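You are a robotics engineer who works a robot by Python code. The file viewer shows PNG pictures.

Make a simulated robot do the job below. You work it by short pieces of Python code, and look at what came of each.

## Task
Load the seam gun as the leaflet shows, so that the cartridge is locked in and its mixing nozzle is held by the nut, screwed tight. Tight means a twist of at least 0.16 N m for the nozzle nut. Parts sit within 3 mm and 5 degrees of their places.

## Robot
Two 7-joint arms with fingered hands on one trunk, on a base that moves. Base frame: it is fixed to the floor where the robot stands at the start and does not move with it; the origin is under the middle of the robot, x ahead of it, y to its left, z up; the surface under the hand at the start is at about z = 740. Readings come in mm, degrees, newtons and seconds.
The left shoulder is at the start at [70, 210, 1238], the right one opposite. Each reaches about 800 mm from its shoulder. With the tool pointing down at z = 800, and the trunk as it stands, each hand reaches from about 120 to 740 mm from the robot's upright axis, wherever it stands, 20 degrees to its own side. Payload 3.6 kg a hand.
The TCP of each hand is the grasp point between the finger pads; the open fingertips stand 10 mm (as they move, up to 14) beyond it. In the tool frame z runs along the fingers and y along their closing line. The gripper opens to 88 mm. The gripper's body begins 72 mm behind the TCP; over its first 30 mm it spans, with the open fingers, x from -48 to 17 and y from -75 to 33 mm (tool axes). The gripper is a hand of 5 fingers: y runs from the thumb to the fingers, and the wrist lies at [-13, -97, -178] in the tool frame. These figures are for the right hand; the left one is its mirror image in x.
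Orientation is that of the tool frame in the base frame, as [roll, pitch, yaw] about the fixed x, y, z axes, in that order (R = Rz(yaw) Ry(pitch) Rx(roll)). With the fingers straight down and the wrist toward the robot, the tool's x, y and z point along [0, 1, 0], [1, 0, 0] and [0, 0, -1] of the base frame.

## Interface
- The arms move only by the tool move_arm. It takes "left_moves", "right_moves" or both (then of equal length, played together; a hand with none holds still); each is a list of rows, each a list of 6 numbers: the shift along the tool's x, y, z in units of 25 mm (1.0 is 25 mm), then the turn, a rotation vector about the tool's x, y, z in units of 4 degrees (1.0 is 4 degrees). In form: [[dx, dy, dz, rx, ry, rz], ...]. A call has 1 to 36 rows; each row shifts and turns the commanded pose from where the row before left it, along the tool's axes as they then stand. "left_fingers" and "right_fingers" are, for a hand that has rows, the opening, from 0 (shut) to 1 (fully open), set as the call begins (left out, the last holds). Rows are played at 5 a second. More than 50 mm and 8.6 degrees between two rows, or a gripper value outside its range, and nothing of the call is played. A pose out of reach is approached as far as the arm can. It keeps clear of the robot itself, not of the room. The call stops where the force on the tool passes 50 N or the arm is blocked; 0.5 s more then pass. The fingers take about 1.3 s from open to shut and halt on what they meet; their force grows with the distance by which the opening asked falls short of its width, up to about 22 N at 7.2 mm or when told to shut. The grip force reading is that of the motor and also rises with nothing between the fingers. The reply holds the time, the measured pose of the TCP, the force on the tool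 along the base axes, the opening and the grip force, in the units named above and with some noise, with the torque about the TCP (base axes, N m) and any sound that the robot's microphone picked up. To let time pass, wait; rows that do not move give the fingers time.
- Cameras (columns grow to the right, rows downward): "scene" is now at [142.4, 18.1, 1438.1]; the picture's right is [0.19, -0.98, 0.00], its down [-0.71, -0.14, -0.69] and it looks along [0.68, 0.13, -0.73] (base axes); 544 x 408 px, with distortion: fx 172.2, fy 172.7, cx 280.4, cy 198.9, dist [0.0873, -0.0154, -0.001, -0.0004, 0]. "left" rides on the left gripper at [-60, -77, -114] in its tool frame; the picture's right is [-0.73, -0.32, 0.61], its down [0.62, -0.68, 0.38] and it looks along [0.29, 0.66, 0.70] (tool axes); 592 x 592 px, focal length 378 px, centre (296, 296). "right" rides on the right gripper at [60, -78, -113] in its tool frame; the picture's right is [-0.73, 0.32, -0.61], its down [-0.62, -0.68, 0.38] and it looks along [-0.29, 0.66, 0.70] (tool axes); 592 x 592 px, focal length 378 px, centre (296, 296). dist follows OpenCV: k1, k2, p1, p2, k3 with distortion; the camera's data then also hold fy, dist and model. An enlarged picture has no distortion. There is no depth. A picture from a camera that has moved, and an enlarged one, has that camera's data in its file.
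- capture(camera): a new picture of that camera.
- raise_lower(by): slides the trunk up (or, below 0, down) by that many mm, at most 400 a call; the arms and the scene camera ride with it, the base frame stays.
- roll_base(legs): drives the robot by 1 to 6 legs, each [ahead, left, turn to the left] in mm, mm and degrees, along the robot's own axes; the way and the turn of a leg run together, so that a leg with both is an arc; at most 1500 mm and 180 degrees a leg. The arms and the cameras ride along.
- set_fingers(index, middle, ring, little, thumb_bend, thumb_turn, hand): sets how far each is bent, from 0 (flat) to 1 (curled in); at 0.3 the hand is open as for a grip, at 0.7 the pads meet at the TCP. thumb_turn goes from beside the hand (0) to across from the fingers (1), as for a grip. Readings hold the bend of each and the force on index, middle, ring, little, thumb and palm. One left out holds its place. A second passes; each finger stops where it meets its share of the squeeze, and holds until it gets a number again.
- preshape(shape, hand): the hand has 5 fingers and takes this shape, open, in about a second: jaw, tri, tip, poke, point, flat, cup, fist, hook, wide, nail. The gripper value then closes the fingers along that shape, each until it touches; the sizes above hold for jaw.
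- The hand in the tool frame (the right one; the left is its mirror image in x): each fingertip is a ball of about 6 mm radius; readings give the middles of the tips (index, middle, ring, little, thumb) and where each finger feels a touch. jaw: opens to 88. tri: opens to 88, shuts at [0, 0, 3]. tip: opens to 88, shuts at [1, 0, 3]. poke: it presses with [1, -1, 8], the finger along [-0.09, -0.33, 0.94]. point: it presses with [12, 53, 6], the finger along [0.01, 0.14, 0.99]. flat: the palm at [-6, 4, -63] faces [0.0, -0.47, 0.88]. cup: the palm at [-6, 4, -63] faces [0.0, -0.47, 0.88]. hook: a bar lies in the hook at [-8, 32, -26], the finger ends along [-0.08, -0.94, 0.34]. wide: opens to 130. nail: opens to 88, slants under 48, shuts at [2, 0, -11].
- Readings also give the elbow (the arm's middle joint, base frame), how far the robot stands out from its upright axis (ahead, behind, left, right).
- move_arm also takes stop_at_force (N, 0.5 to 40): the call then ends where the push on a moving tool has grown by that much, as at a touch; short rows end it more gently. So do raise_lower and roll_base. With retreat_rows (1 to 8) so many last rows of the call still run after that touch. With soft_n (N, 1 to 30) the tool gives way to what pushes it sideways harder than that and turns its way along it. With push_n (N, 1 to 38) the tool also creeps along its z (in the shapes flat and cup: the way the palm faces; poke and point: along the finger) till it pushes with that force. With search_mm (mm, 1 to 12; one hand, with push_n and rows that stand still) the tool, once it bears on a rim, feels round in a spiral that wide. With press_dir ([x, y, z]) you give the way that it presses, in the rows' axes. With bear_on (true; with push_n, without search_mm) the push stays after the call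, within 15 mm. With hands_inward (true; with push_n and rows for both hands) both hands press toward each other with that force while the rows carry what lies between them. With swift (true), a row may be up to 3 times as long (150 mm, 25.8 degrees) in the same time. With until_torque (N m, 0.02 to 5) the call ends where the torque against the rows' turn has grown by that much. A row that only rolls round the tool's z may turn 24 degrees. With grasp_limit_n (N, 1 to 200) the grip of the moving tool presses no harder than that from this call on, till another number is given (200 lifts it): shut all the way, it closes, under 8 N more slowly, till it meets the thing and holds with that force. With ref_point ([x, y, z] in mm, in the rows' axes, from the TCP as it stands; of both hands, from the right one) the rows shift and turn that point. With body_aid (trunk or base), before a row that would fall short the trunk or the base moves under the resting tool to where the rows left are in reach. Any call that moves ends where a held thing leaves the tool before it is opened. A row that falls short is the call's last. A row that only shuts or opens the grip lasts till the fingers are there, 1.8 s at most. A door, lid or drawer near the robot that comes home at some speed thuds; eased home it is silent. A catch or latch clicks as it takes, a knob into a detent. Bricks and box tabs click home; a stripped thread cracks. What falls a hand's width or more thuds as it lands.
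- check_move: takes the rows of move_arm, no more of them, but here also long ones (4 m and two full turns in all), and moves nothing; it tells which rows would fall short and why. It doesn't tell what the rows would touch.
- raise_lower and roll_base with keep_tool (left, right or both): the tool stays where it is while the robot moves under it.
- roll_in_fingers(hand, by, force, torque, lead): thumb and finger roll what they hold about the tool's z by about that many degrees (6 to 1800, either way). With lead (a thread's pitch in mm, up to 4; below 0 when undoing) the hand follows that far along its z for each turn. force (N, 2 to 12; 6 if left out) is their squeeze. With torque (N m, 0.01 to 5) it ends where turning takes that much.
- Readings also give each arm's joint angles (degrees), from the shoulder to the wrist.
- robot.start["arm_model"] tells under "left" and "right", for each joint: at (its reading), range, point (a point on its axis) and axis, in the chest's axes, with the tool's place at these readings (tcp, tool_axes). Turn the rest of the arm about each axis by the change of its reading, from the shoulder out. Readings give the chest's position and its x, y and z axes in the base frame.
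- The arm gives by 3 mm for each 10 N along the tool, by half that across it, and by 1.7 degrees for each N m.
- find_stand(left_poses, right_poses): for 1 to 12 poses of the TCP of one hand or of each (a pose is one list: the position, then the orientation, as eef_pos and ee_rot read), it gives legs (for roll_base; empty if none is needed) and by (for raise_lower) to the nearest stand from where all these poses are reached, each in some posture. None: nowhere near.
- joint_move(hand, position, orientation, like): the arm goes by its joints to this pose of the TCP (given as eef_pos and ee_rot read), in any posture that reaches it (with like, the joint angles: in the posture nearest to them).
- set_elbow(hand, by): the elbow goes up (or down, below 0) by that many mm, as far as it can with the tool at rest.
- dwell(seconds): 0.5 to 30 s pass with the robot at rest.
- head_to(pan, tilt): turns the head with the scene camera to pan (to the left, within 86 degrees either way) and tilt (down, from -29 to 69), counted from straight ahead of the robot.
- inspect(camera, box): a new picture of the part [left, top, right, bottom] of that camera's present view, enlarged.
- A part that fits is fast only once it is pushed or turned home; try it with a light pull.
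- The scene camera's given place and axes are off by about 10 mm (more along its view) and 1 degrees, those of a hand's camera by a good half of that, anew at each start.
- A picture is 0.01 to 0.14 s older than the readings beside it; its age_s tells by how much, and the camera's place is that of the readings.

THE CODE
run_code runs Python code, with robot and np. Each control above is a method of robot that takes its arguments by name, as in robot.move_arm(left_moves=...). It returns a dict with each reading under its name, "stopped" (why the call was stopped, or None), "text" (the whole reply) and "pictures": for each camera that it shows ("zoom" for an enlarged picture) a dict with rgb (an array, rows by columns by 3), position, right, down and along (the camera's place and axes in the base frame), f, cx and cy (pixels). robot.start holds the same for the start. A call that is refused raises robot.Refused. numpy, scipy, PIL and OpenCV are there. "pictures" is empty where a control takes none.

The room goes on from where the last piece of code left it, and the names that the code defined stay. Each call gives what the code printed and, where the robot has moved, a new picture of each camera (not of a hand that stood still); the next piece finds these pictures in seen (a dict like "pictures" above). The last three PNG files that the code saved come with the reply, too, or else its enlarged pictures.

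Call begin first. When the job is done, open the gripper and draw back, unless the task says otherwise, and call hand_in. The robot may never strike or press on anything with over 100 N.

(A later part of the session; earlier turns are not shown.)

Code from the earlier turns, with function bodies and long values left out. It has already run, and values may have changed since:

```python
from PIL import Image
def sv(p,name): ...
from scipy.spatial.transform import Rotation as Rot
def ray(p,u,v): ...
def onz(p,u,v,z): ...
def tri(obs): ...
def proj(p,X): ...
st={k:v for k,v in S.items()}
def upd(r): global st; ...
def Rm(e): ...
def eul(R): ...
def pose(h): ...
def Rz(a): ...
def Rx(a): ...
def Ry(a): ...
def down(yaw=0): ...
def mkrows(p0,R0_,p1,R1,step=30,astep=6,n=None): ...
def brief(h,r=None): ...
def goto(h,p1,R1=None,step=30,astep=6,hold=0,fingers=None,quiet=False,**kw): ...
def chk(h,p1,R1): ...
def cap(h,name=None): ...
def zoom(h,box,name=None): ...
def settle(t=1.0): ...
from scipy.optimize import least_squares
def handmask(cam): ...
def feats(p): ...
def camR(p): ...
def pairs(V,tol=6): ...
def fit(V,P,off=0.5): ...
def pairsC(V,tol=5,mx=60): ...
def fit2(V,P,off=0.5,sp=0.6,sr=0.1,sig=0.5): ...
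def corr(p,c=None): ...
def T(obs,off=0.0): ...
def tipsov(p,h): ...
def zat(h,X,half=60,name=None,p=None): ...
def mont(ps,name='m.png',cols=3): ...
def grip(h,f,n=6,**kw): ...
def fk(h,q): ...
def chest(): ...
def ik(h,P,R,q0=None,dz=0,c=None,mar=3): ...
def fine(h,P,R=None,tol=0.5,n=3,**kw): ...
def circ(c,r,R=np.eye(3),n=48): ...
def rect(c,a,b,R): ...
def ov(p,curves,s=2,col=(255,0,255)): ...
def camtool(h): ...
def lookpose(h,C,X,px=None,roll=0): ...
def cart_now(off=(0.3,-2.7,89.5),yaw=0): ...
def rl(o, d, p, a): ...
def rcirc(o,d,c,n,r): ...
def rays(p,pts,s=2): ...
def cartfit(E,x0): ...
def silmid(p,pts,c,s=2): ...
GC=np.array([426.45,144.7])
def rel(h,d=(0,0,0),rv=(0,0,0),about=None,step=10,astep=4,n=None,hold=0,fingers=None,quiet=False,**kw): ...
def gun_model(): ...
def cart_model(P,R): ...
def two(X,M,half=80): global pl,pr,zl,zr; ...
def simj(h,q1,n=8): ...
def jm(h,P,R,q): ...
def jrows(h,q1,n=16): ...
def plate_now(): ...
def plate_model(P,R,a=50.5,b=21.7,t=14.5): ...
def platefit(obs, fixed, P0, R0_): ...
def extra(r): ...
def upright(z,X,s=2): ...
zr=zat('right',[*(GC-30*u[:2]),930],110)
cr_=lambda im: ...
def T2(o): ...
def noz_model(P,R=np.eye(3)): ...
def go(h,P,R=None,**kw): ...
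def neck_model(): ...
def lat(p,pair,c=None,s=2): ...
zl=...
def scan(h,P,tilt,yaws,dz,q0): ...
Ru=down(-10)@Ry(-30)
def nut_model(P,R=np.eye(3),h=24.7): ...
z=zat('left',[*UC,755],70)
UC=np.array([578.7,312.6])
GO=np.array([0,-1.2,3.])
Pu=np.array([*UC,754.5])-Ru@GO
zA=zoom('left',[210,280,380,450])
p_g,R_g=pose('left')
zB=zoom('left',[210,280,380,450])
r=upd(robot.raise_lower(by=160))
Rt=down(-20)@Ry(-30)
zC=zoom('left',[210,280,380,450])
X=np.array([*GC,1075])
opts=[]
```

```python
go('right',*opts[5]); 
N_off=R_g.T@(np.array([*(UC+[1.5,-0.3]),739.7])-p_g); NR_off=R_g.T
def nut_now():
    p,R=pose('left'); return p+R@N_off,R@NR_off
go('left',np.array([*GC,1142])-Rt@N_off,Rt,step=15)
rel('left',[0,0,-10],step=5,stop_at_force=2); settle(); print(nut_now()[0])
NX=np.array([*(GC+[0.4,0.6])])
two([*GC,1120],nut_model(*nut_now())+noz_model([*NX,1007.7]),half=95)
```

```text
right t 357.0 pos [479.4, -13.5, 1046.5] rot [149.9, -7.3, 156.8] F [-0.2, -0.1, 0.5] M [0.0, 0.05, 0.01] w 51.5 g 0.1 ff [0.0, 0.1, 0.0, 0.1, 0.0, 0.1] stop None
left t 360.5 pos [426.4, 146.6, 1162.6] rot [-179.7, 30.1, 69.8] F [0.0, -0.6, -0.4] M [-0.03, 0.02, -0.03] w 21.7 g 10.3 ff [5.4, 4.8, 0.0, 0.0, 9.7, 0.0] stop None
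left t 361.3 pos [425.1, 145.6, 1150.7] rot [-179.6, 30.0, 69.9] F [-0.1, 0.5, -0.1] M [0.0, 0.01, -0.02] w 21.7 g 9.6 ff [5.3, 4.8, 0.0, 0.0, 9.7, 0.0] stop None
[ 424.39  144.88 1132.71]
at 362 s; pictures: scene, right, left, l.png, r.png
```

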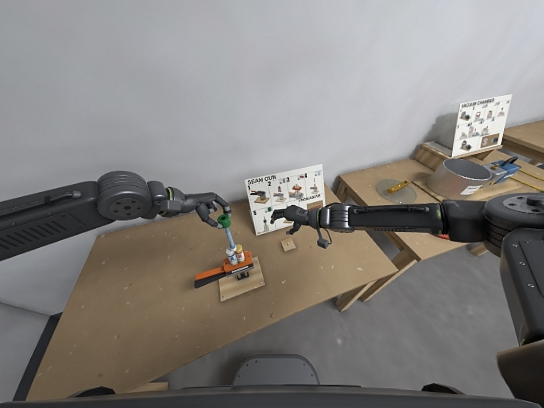

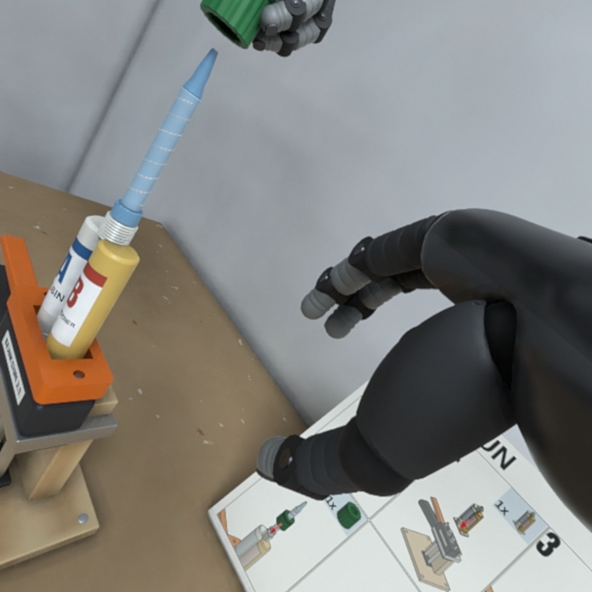

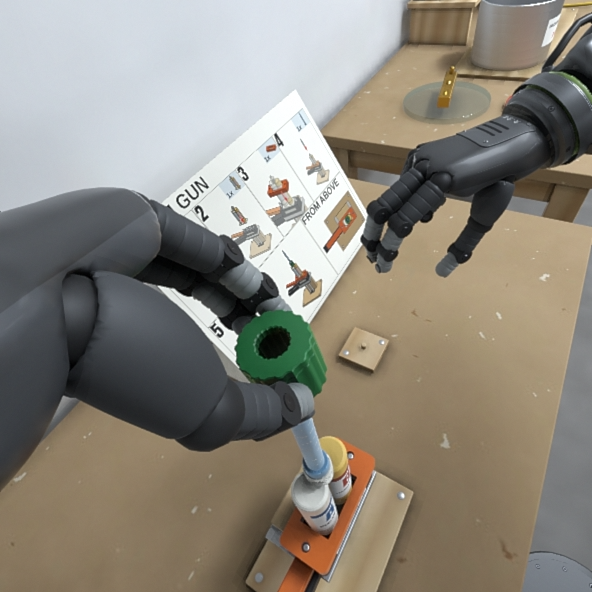

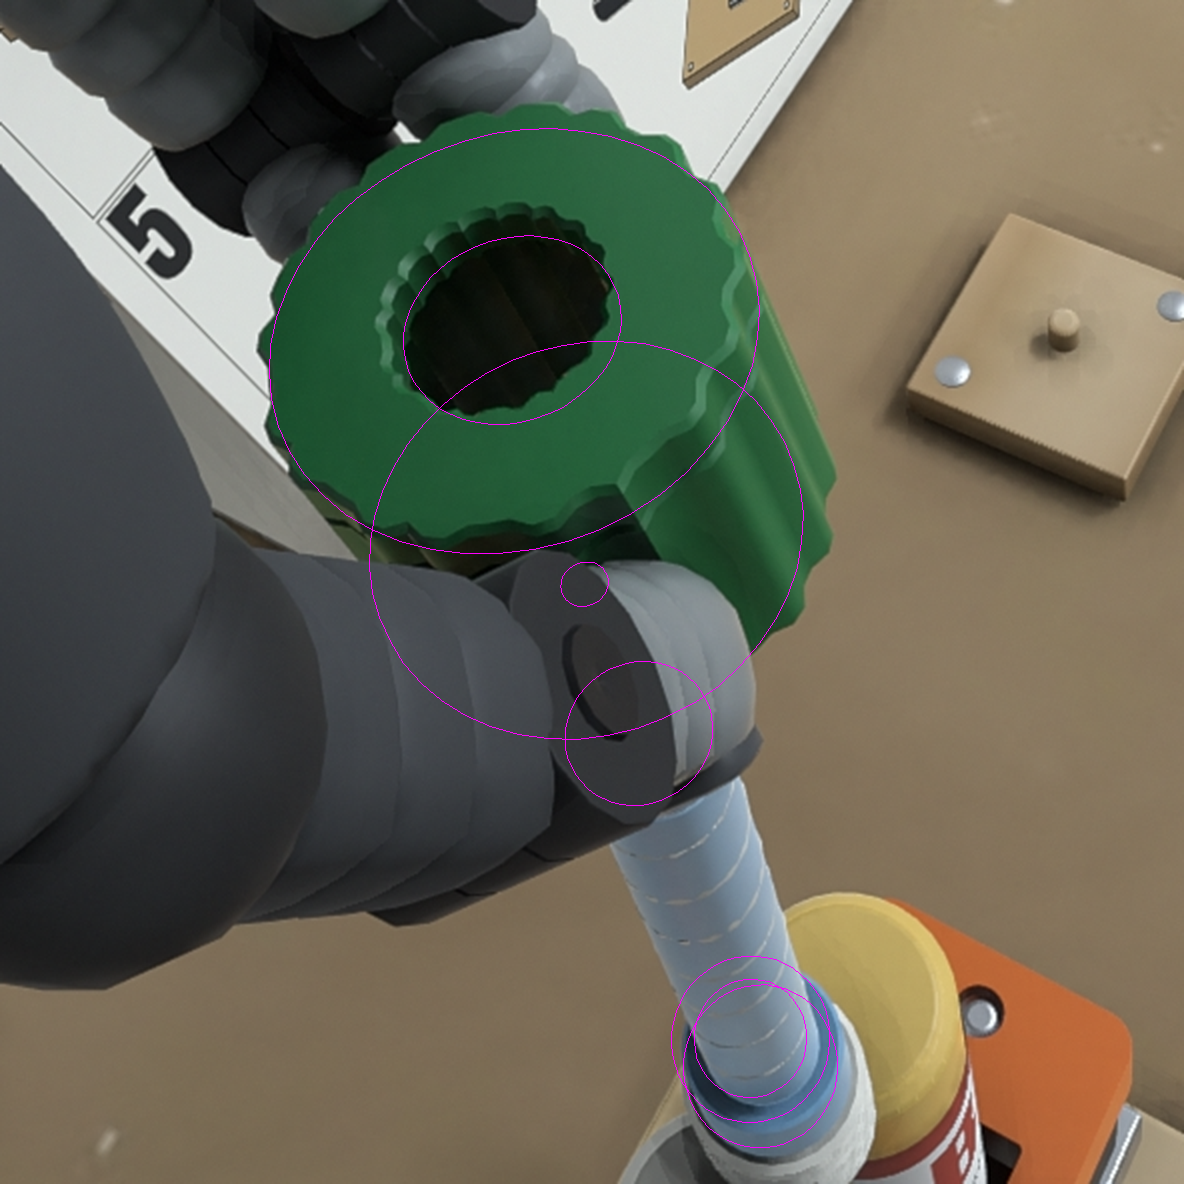

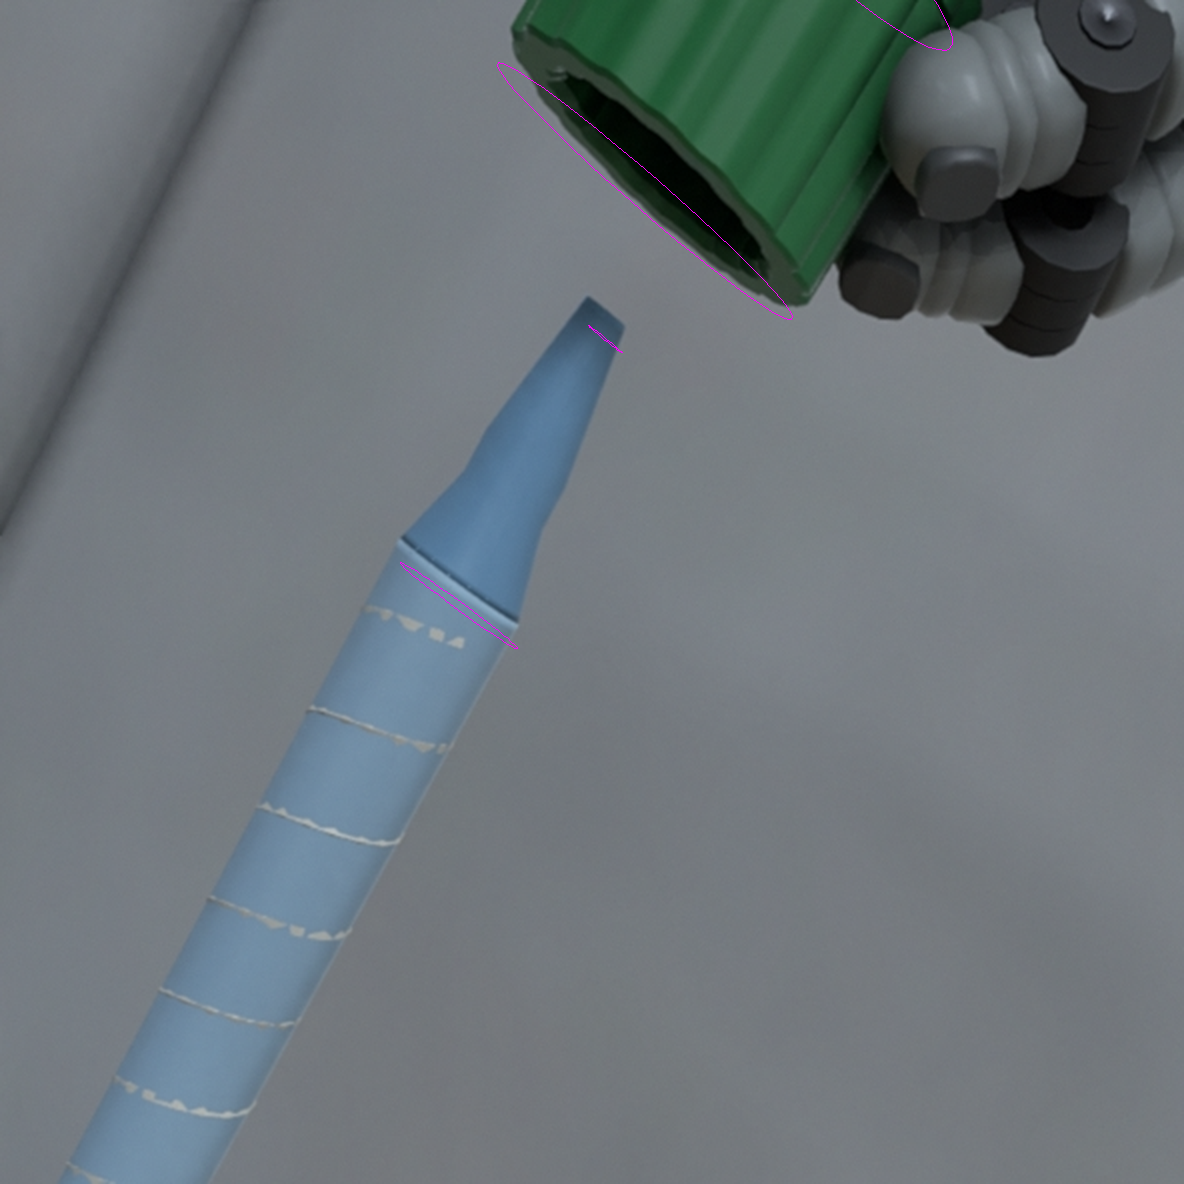

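```python
rel('left',[1,0.5,-20],step=4,stop_at_force=2); settle(); print(nut_now()[0])
two([*GC,1112],[],half=95)
```

```text
left t 364.0 pos [427.6, 147.0, 1130.6] rot [-179.6, 30.0, 69.9] F [-0.3, -0.1, -0.6] M [-0.02, 0.01, -0.03] w 21.7 g 9.9 ff [5.4, 4.6, 0.1, 0.0, 9.6, 0.0] stop None
[ 426.79  146.38 1112.31]
at 365 s; pictures: scene, left, l.png, r.png
```

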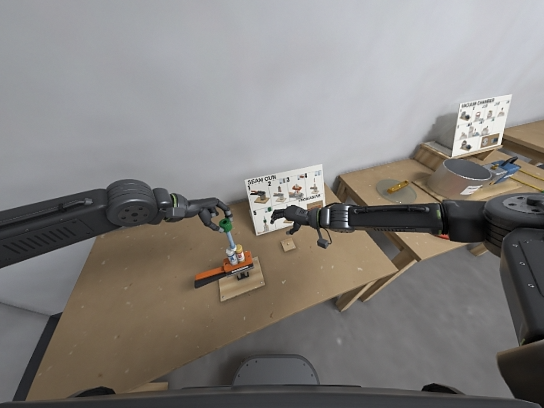

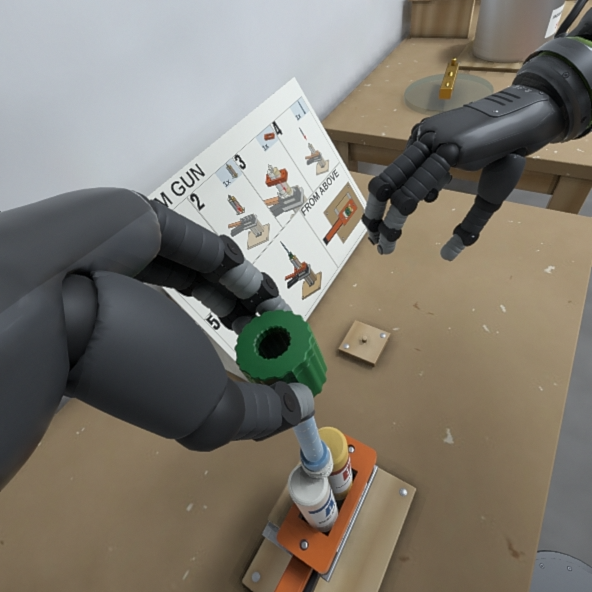

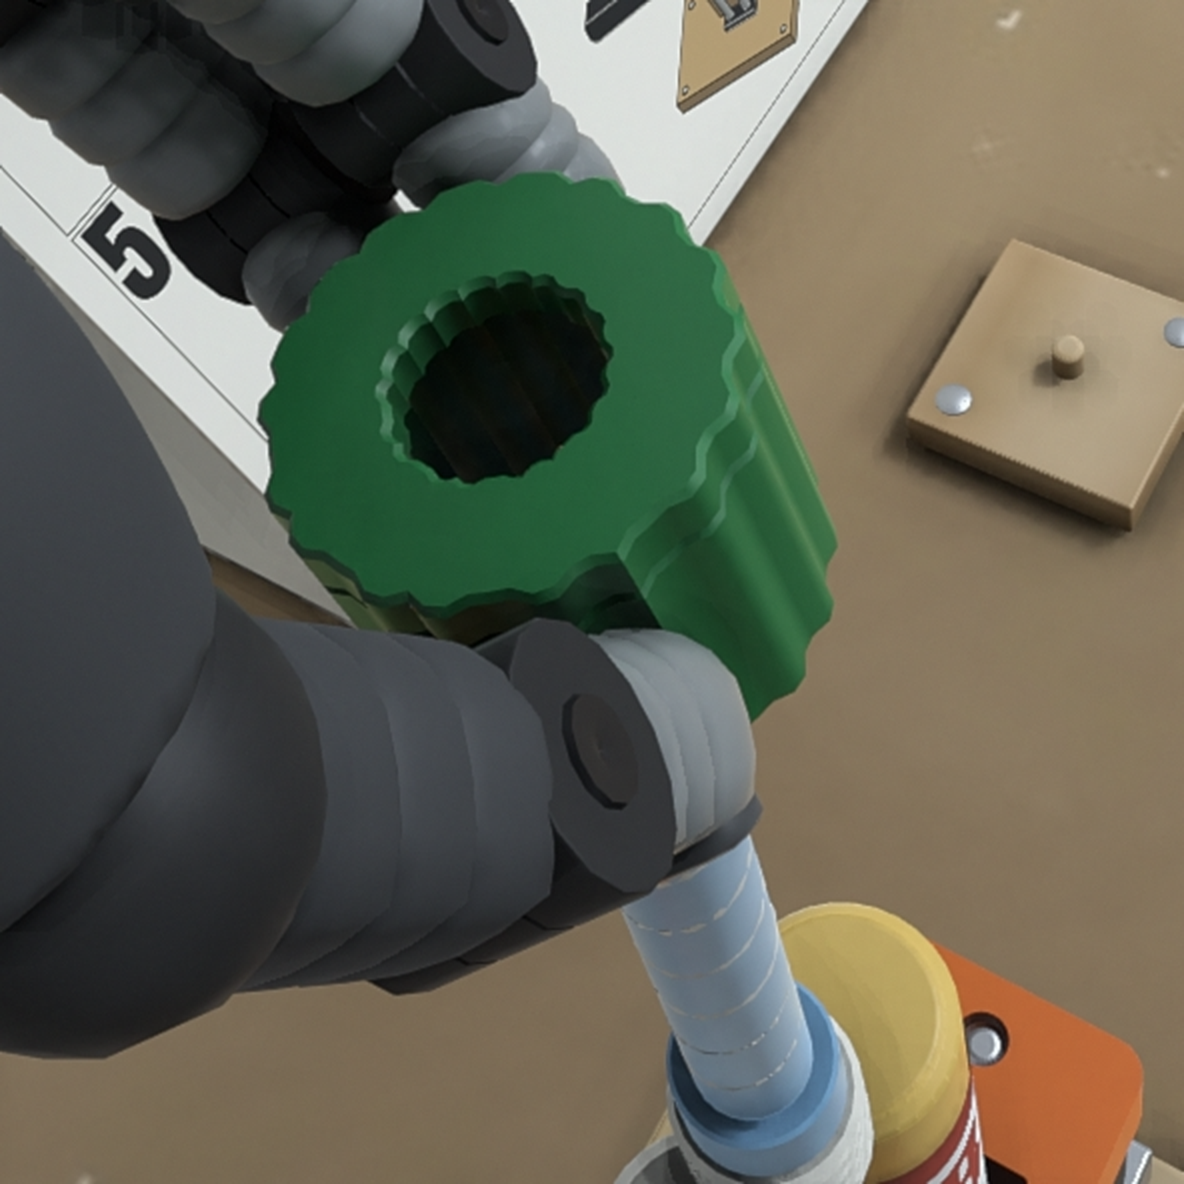

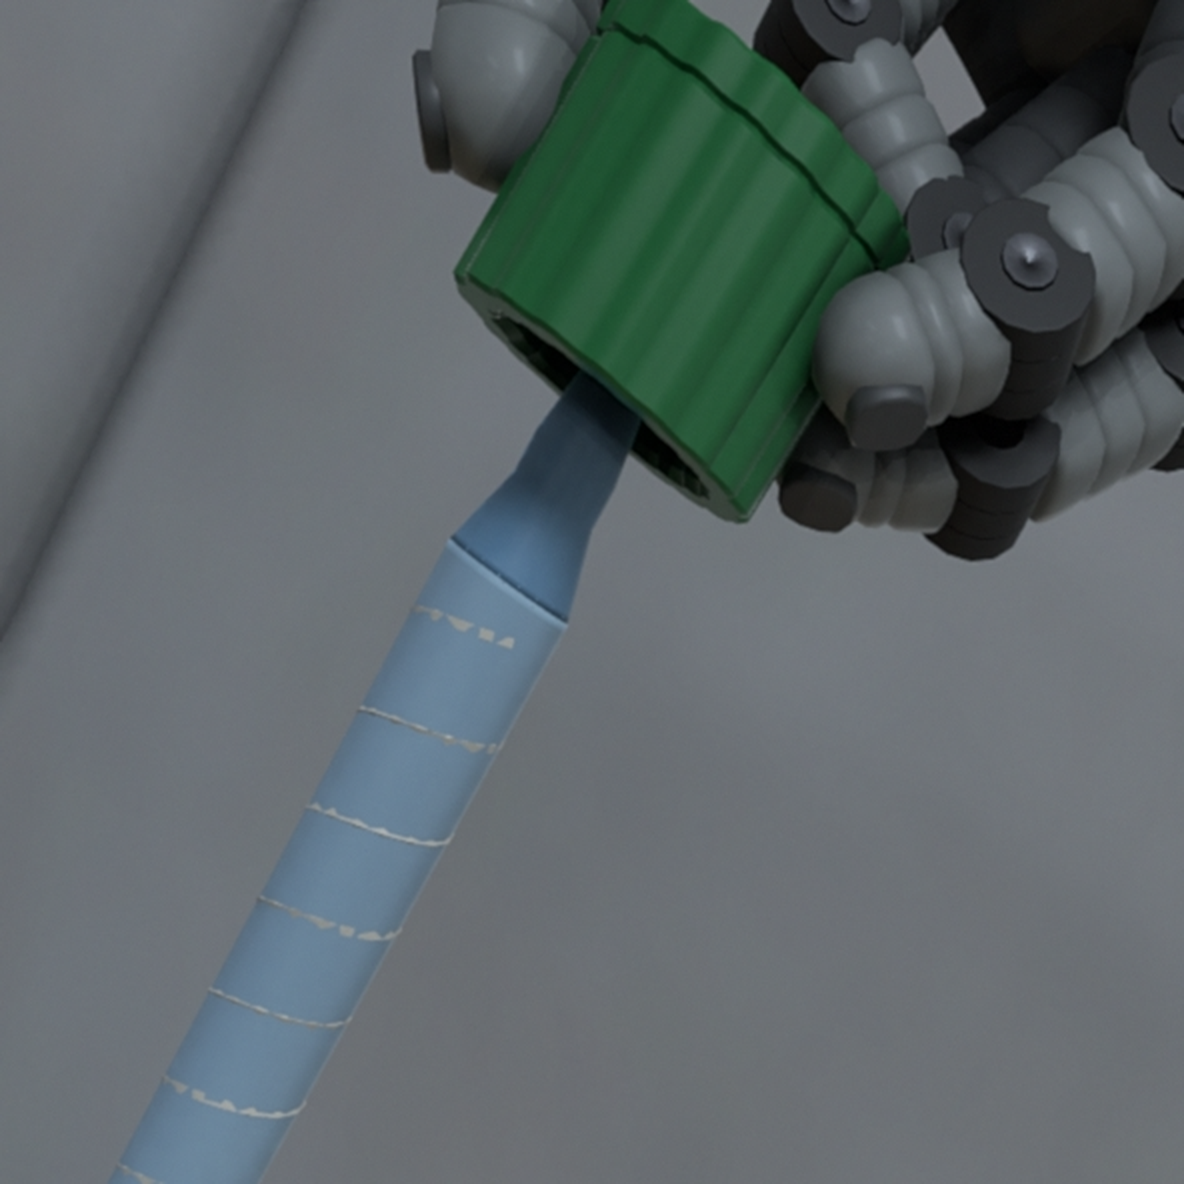

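```python
def nutfit(E,P0):
    def res(x):
        P=x[:3];R=Rot.from_rotvec([x[3],x[4],0],degrees=True).as_matrix();a=R[:,2];r,h,ri=x[5:8];out=[]
        for k,rs in E:
            for o,d in rs:
                if k=='top': out.append(rcirc(o,d,P+h*a,a,r-0.3))
                if k=='hole': out.append(rcirc(o,d,P+h*a,a,ri))
                if k=='bot': out.append(rcirc(o,d,P,a,r-0.3))
                if k=='sil': out.append(abs(rl(o,d,P,a))-r)
        return np.r_[out,(x[5:8]-[14.8,25,6.8])*0.3]
    s=least_squares(res,np.r_[P0,0,0,14.8,25,6.8],loss='soft_l1',f_scale=0.3);print(s.x,'\n',s.fun);return s.x
E=[('top',rays(zl,[(262,420),(330,275),(460,185),(600,182),(700,250),(728,380),(660,515),(520,592),(380,595),(290,535)])),
('hole',rays(zl,[(378,390),(430,305),(520,272),(590,295),(612,365),(560,450),(470,482),(400,455)])),
('bot',rays(zl,[(836,545),(832,610),(802,682)])),('sil',rays(zl,[(745,315),(830,525),(300,555),(355,625)])),
('sil',rays(zr,[(460,262),(595,35),(755,503),(815,408)])),('bot',rays(zr,[(520,315),(590,368),(680,455)])),('top',rays(zr,[(720,22),(800,90),(870,165)]))]
xn=nutfit(E,nut_now()[0])
lr=lat(zr,[(425,595),(540,675)]);lr2=lat(zr,[(165,1080),(285,1140)]);ll=lat(zl,[(630,922),(765,880)]);ll2=lat(zl,[(680,1050),(805,1015)])
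print(lr,lr2,ll,ll2,sep='\n')
nz=GC+np.linalg.solve(np.array([lr[3],ll[3]]),[lr[0],ll[0]]);print('nozzle',nz)
Rn_=Rot.from_rotvec([xn[3],xn[4],0],degrees=True).as_matrix()
print('hole',xn[:3]+Rn_[:,2]*23.5)
```

```text
[ 424.87  142.83 1113.81   -6.98    3.31   14.54   26.99    6.98] 
 [ 0.11  0.35  0.12  0.36  0.31  0.07 -0.15  0.19  0.03 -0.13  0.04  0.17  0.07 -0.3  -0.25 -0.02  0.11  0.1  -0.05 -0.12 -0.23  0.05 -0.76  0.1
  0.36 -0.09 -0.37  0.34  0.48  0.14  0.13 -0.26  0.18  0.23  0.44 -0.08  0.6   0.05]
(np.float64(-0.4253575223629804), np.float64(5.715138666282343), np.float64(1092.2646185365654), array([ 0.98, -0.19]))
(np.float64(-0.2868212555476908), np.float64(5.901030779334899), np.float64(1040.9929377584206), array([ 0.98, -0.19]))
(np.float64(-0.07523707886220432), np.float64(5.909600575955973), np.float64(1057.3507768048726), array([-0.36, -0.93]))
(np.float64(-0.146660887036123), np.float64(6.106864971615913), np.float64(1023.9991398732494), array([-0.36, -0.93]))
nozzle [426.06 144.93]
hole [ 426.23  145.68 1137.1 ]
at 365 s; pictures: none, as the robot has not moved
```

```python
hole=xn[:3]+Rn_[:,2]*25
rel('left',[*(nz-hole[:2]+[0.2,0.2]),0],[3.5,-1.7,0],about=hole,n=2,stop_at_force=2)
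for i in range(4):
    r=rel('left',[0,0,-15],n=7,hold=1,stop_at_force=2.5)
    if r['stopped']: break
settle(0.5)
two([*GC,1075],[],half=130)
```

```text
left t 365.8 pos [427.7, 145.2, 1130.4] rot [179.6, 26.6, 69.7] F [-0.6, -0.1, 0.4] M [0.01, -0.01, -0.02] w 21.7 g 9.6 ff [5.2, 4.8, 0.0, 0.0, 9.6, 0.0] stop None
left t 367.7 pos [428.5, 145.8, 1115.9] rot [179.6, 26.6, 69.7] F [-0.4, 0.9, 0.4] M [-0.01, 0.01, -0.02] w 21.7 g 9.7 ff [5.3, 4.7, 0.0, 0.0, 9.6, 0.0] stop None
left t 369.5 pos [428.3, 145.1, 1101.6] rot [179.6, 26.6, 69.7] F [0.4, 0.1, -0.2] M [0.0, 0.0, 0.03] w 21.7 g 10.1 ff [5.2, 4.6, 0.0, 0.1, 9.6, 0.0] stop None
left t 371.4 pos [428.4, 146.7, 1085.2] rot [179.6, 26.6, 69.7] F [0.9, 0.2, 0.3] M [-0.02, -0.01, 0.0] w 21.7 g 10.4 ff [5.2, 4.6, 0.0, 0.0, 9.7, 0.0] stop None
left t 373.2 pos [428.7, 146.2, 1071.7] rot [179.6, 26.6, 69.6] F [0.2, 0.3, -1.6] M [0.03, 0.02, 0.04] w 21.5 g 9.4 ff [5.1, 4.8, 0.1, 0.0, 9.5, 0.0] stop None
at 374 s; pictures: scene, left, l.png, r.png
```

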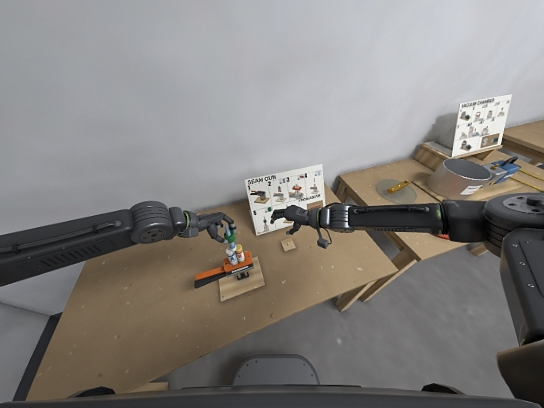

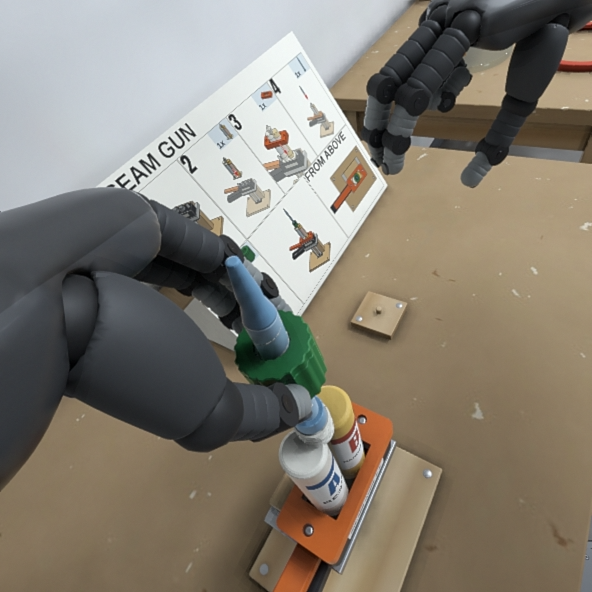

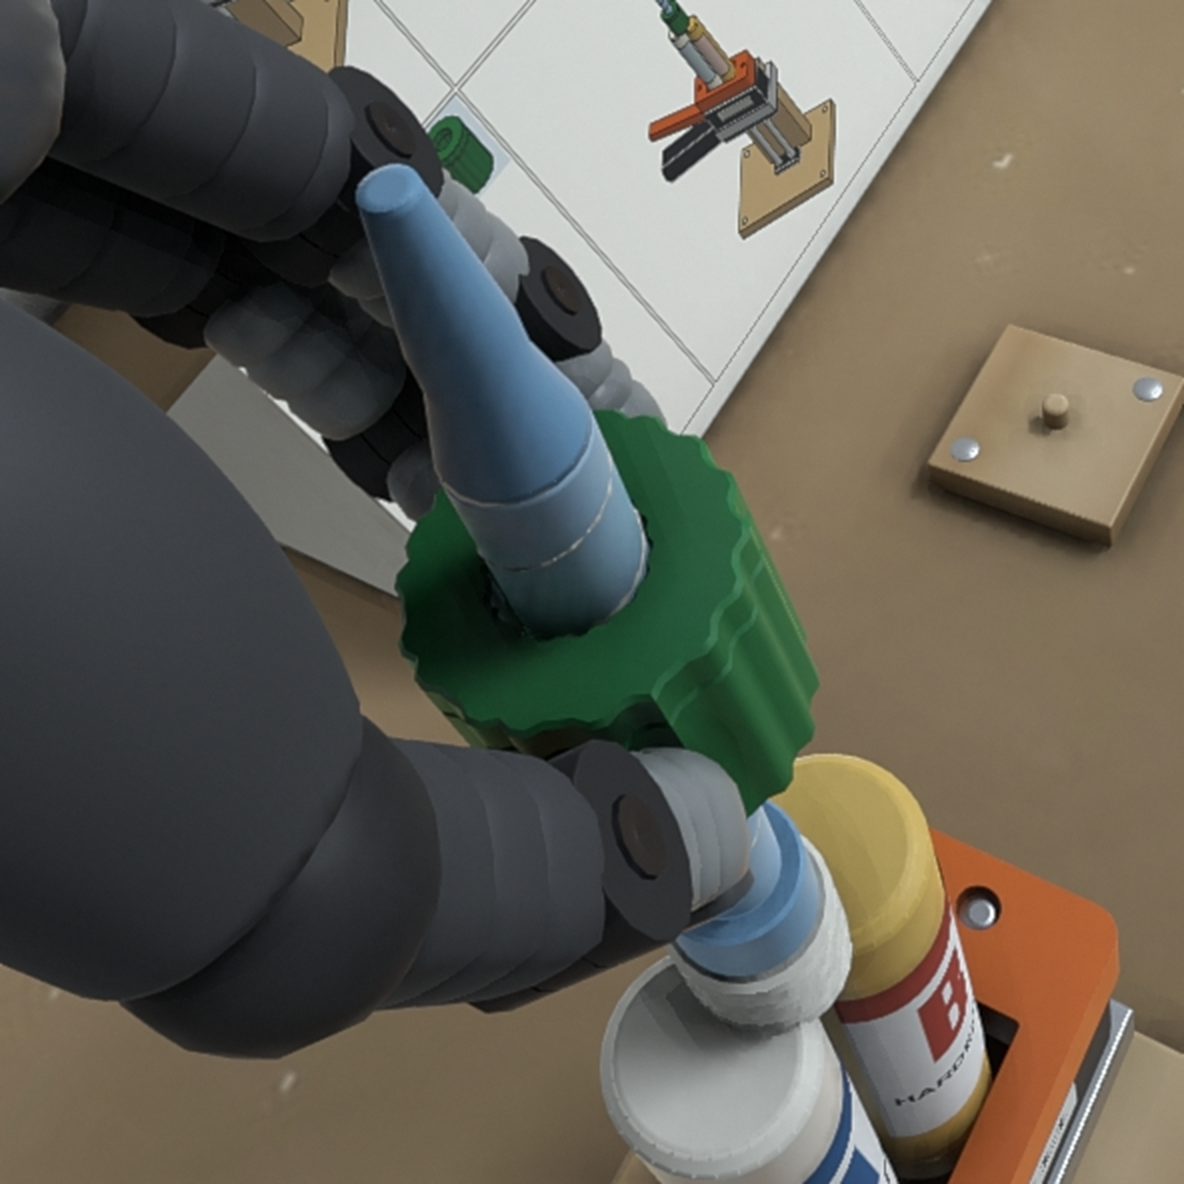

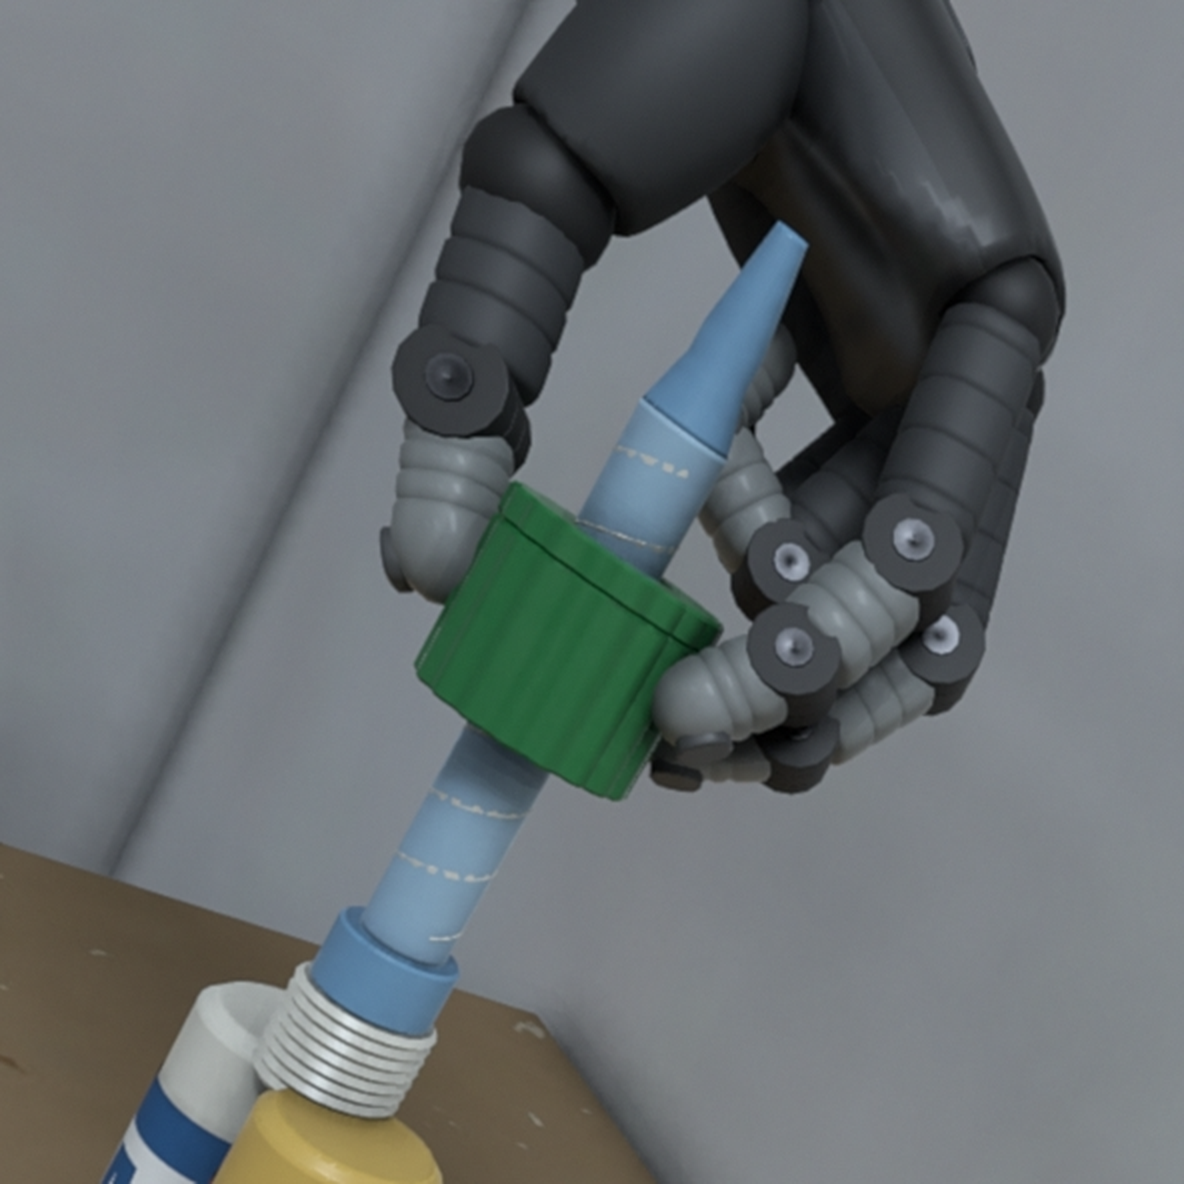

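```python
p0,_=pose('left')
rel('left',[-0.2,-0.6,0],[3.2,-1.4,0],about=[*nz,p0[2]+8],n=2,stop_at_force=2)
for i in range(2):
    r=rel('left',[0,0,-17],n=8,hold=1,stop_at_force=2.5)
    if r['stopped']: break
settle(0.5)
two([*GC,1035],[],half=90)
```

```text
left t 374.6 pos [429.2, 147.3, 1069.9] rot [179.4, 22.8, 69.7] F [-0.4, 0.0, 0.1] M [-0.01, 0.02, 0.0] w 21.3 g 10.7 ff [5.3, 4.4, 0.0, 0.0, 9.6, 0.0] stop None
left t 376.6 pos [427.8, 147.3, 1052.8] rot [179.4, 22.8, 69.7] F [-0.2, -0.2, -0.6] M [0.02, -0.02, 0.03] w 21.3 g 10.3 ff [5.7, 3.7, 0.1, 0.0, 9.3, 0.1] stop None
left t 378.7 pos [427.0, 146.2, 1036.6] rot [179.4, 22.8, 69.7] F [-0.2, -0.5, -0.3] M [0.01, -0.03, 0.04] w 21.3 g 10.4 ff [5.3, 4.4, 0.0, 0.0, 9.5, 0.0] stop None
at 379 s; pictures: scene, left, l.png, r.png
```

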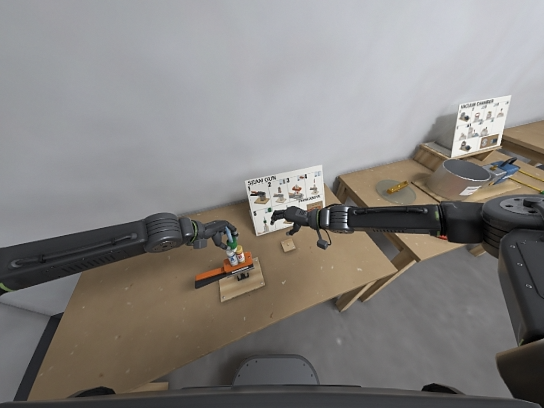

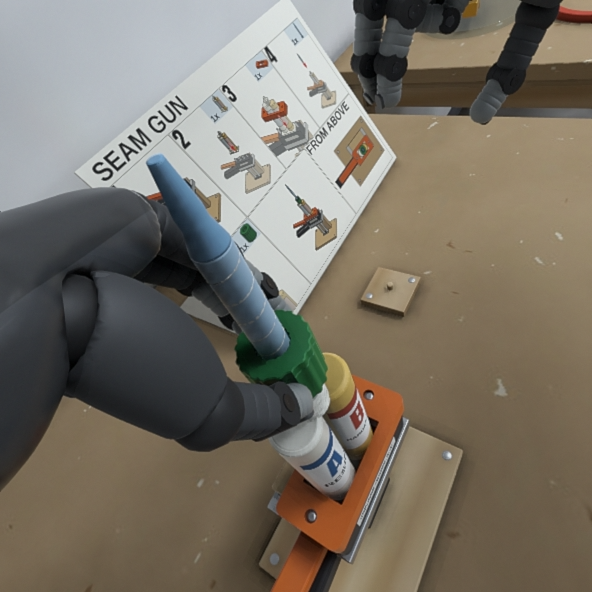

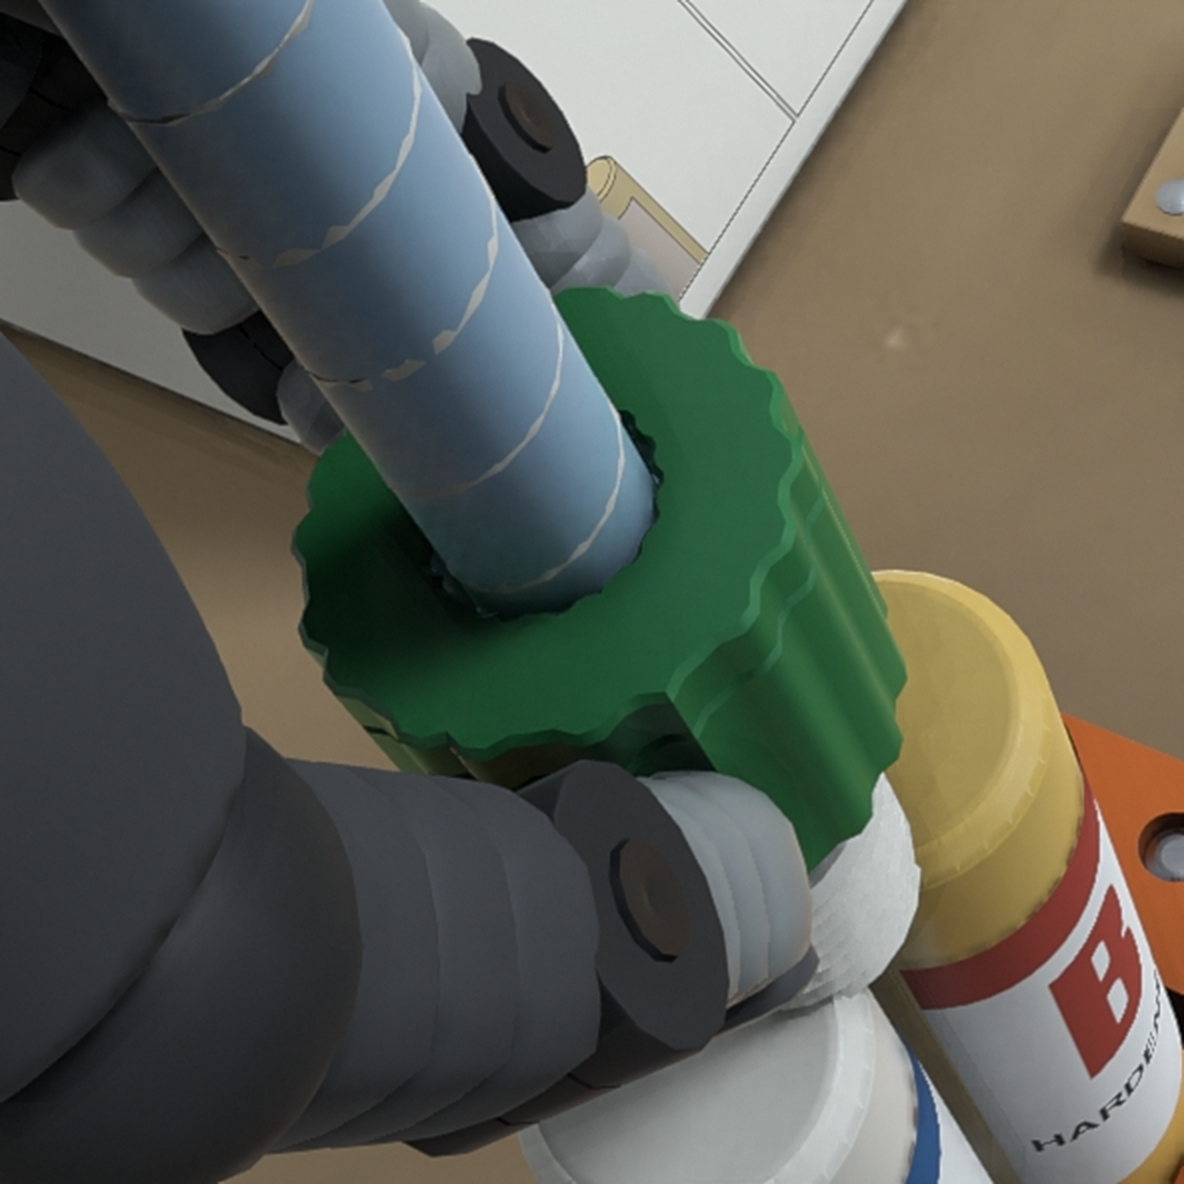

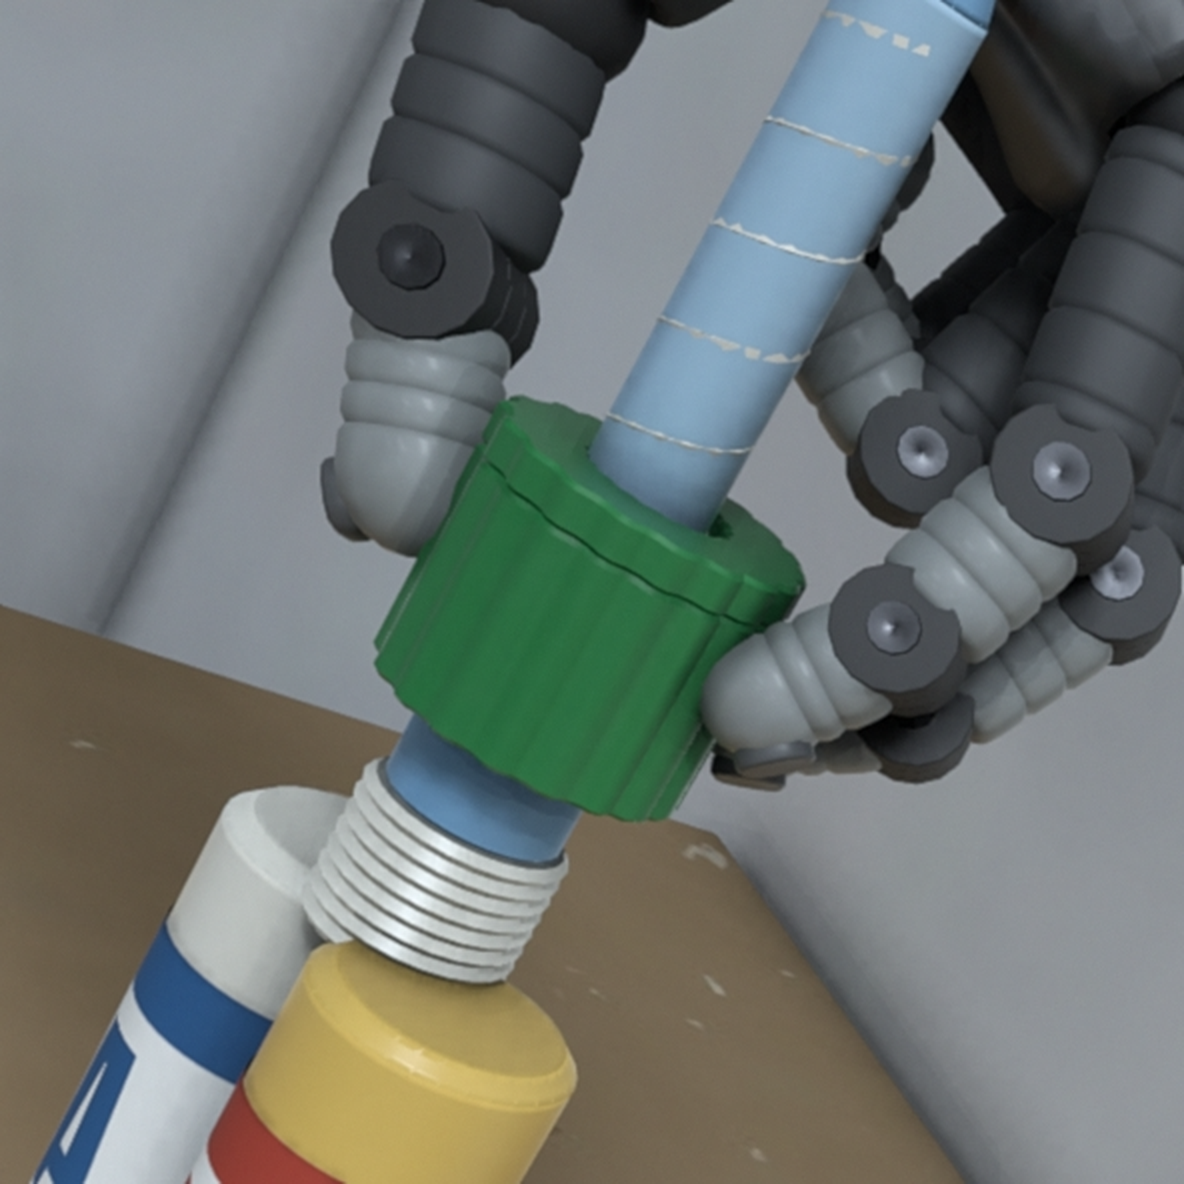

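```python
E=[('top',rays(zl,[(293,545),(310,480),(600,287),(715,320),(775,380),(795,470),(748,625),(630,715),(500,745),(400,735),(325,660)])),
('bot',rays(zl,[(906,675),(900,750),(870,822)])),('sil',rays(zl,[(795,420),(900,655),(340,700),(392,765)])),
('sil',rays(zr,[(378,640),(495,415),(675,810),(797,610)])),('bot',rays(zr,[(410,705),(490,765),(590,808)])),('top',rays(zr,[(570,408),(780,548),(600,525),(700,570)]))]
xn=nutfit(E,[*nz,1018])
lr=lat(zr,[(612,410),(740,475)]);ll=lat(zl,[(320,385),(545,285)])
nz2=GC+np.linalg.solve(np.array([lr[3],ll[3]]),[lr[0],ll[0]]);print('nozzle',nz2,lr,ll)
print('neck',lat(zr,[(345,815),(545,915)]))
```

```text
[ 426.66  144.48 1020.67   -0.09   -0.91   14.83   25.      6.8 ] 
 [ 0.21  0.36  0.38  0.22 -0.03  0.07 -0.37 -0.02  0.17 -0.24  0.35 -0.92 -1.15 -1.36 -0.19 -0.17  0.05  0.21 -0.59 -1.    0.26  1.14  0.42  0.06
 -0.04 -0.99 -0.53 -0.29  0.27  0.01  0.    0.  ]
nozzle [426.36 144.46] (np.float64(-0.040838213002209134), np.float64(5.907056775365481), np.float64(1051.726508153508), array([ 0.98, -0.19])) (np.float64(0.25689924683945664), np.float64(6.008695468221694), np.float64(1061.758109489718), array([-0.18, -0.98]))
neck (np.float64(0.06787634228369033), np.float64(9.782847899970609), np.float64(1003.6660899133616), array([ 0.98, -0.19]))
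at 379 s; pictures: none, as the robot has not moved
```

```python
ims=[]
def rv(): return upright(zat('right',[*GC,1015],55),[*GC,1015],1)
for i in range(6):
    r=rel('left',[0,0,-4],n=4,hold=2,stop_at_force=2.5);extra(r)
    ims.append(rv())
    if r['stopped'] or st['left_wrist_force'][2]>2: break
mont(ims)
```

```text
left t 380.6 pos [427.9, 147.0, 1033.2] rot [179.4, 22.8, 69.7] F [-0.4, 0.6, -0.2] M [-0.02, -0.02, 0.01] w 21.3 g 9.8 ff [5.3, 4.3, 0.1, 0.0, 9.5, 0.1] stop None
  >> left joints allow a turn about the tool's z of: [10.0, -160.0]
left t 382.0 pos [429.3, 146.4, 1029.0] rot [179.4, 22.8, 69.7] F [-0.5, 0.4, -0.9] M [0.02, -0.01, -0.01] w 21.3 g 10.2 ff [5.6, 3.7, 0.0, 0.1, 9.3, 0.0] stop None
  >> left joints allow a turn about the tool's z of: [10.0, -160.0]
left t 383.4 pos [429.7, 145.5, 1025.5] rot [179.4, 22.8, 69.7] F [0.1, 0.1, 0.1] M [0.01, -0.02, 0.0] w 21.5 g 9.6 ff [5.3, 4.4, 0.0, 0.0, 9.6, 0.1] stop None
  >> left joints allow a turn about the tool's z of: [10.0, -160.0]
left t 385.3 pos [427.8, 146.0, 1021.4] rot [179.4, 22.8, 69.7] F [-0.3, -0.7, 0.9] M [-0.02, 0.01, -0.03] w 21.5 g 10.1 ff [5.3, 4.5, 0.0, 0.0, 9.6, 0.0] stop stopped in row 6 (left hand): the force on the tool changed by as much as was asked; the commanded pose now lies on the row's line, as far along as the tool got
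  >> left joints allow a turn about the tool's z of: [10.0, -160.0] | stopped in row 6 (left hand): the force on the tool changed by as much as was asked; the commanded pose now lies on the row's line, as far along as the tool got
at 385 s; pictures: scene, left, m.png
```

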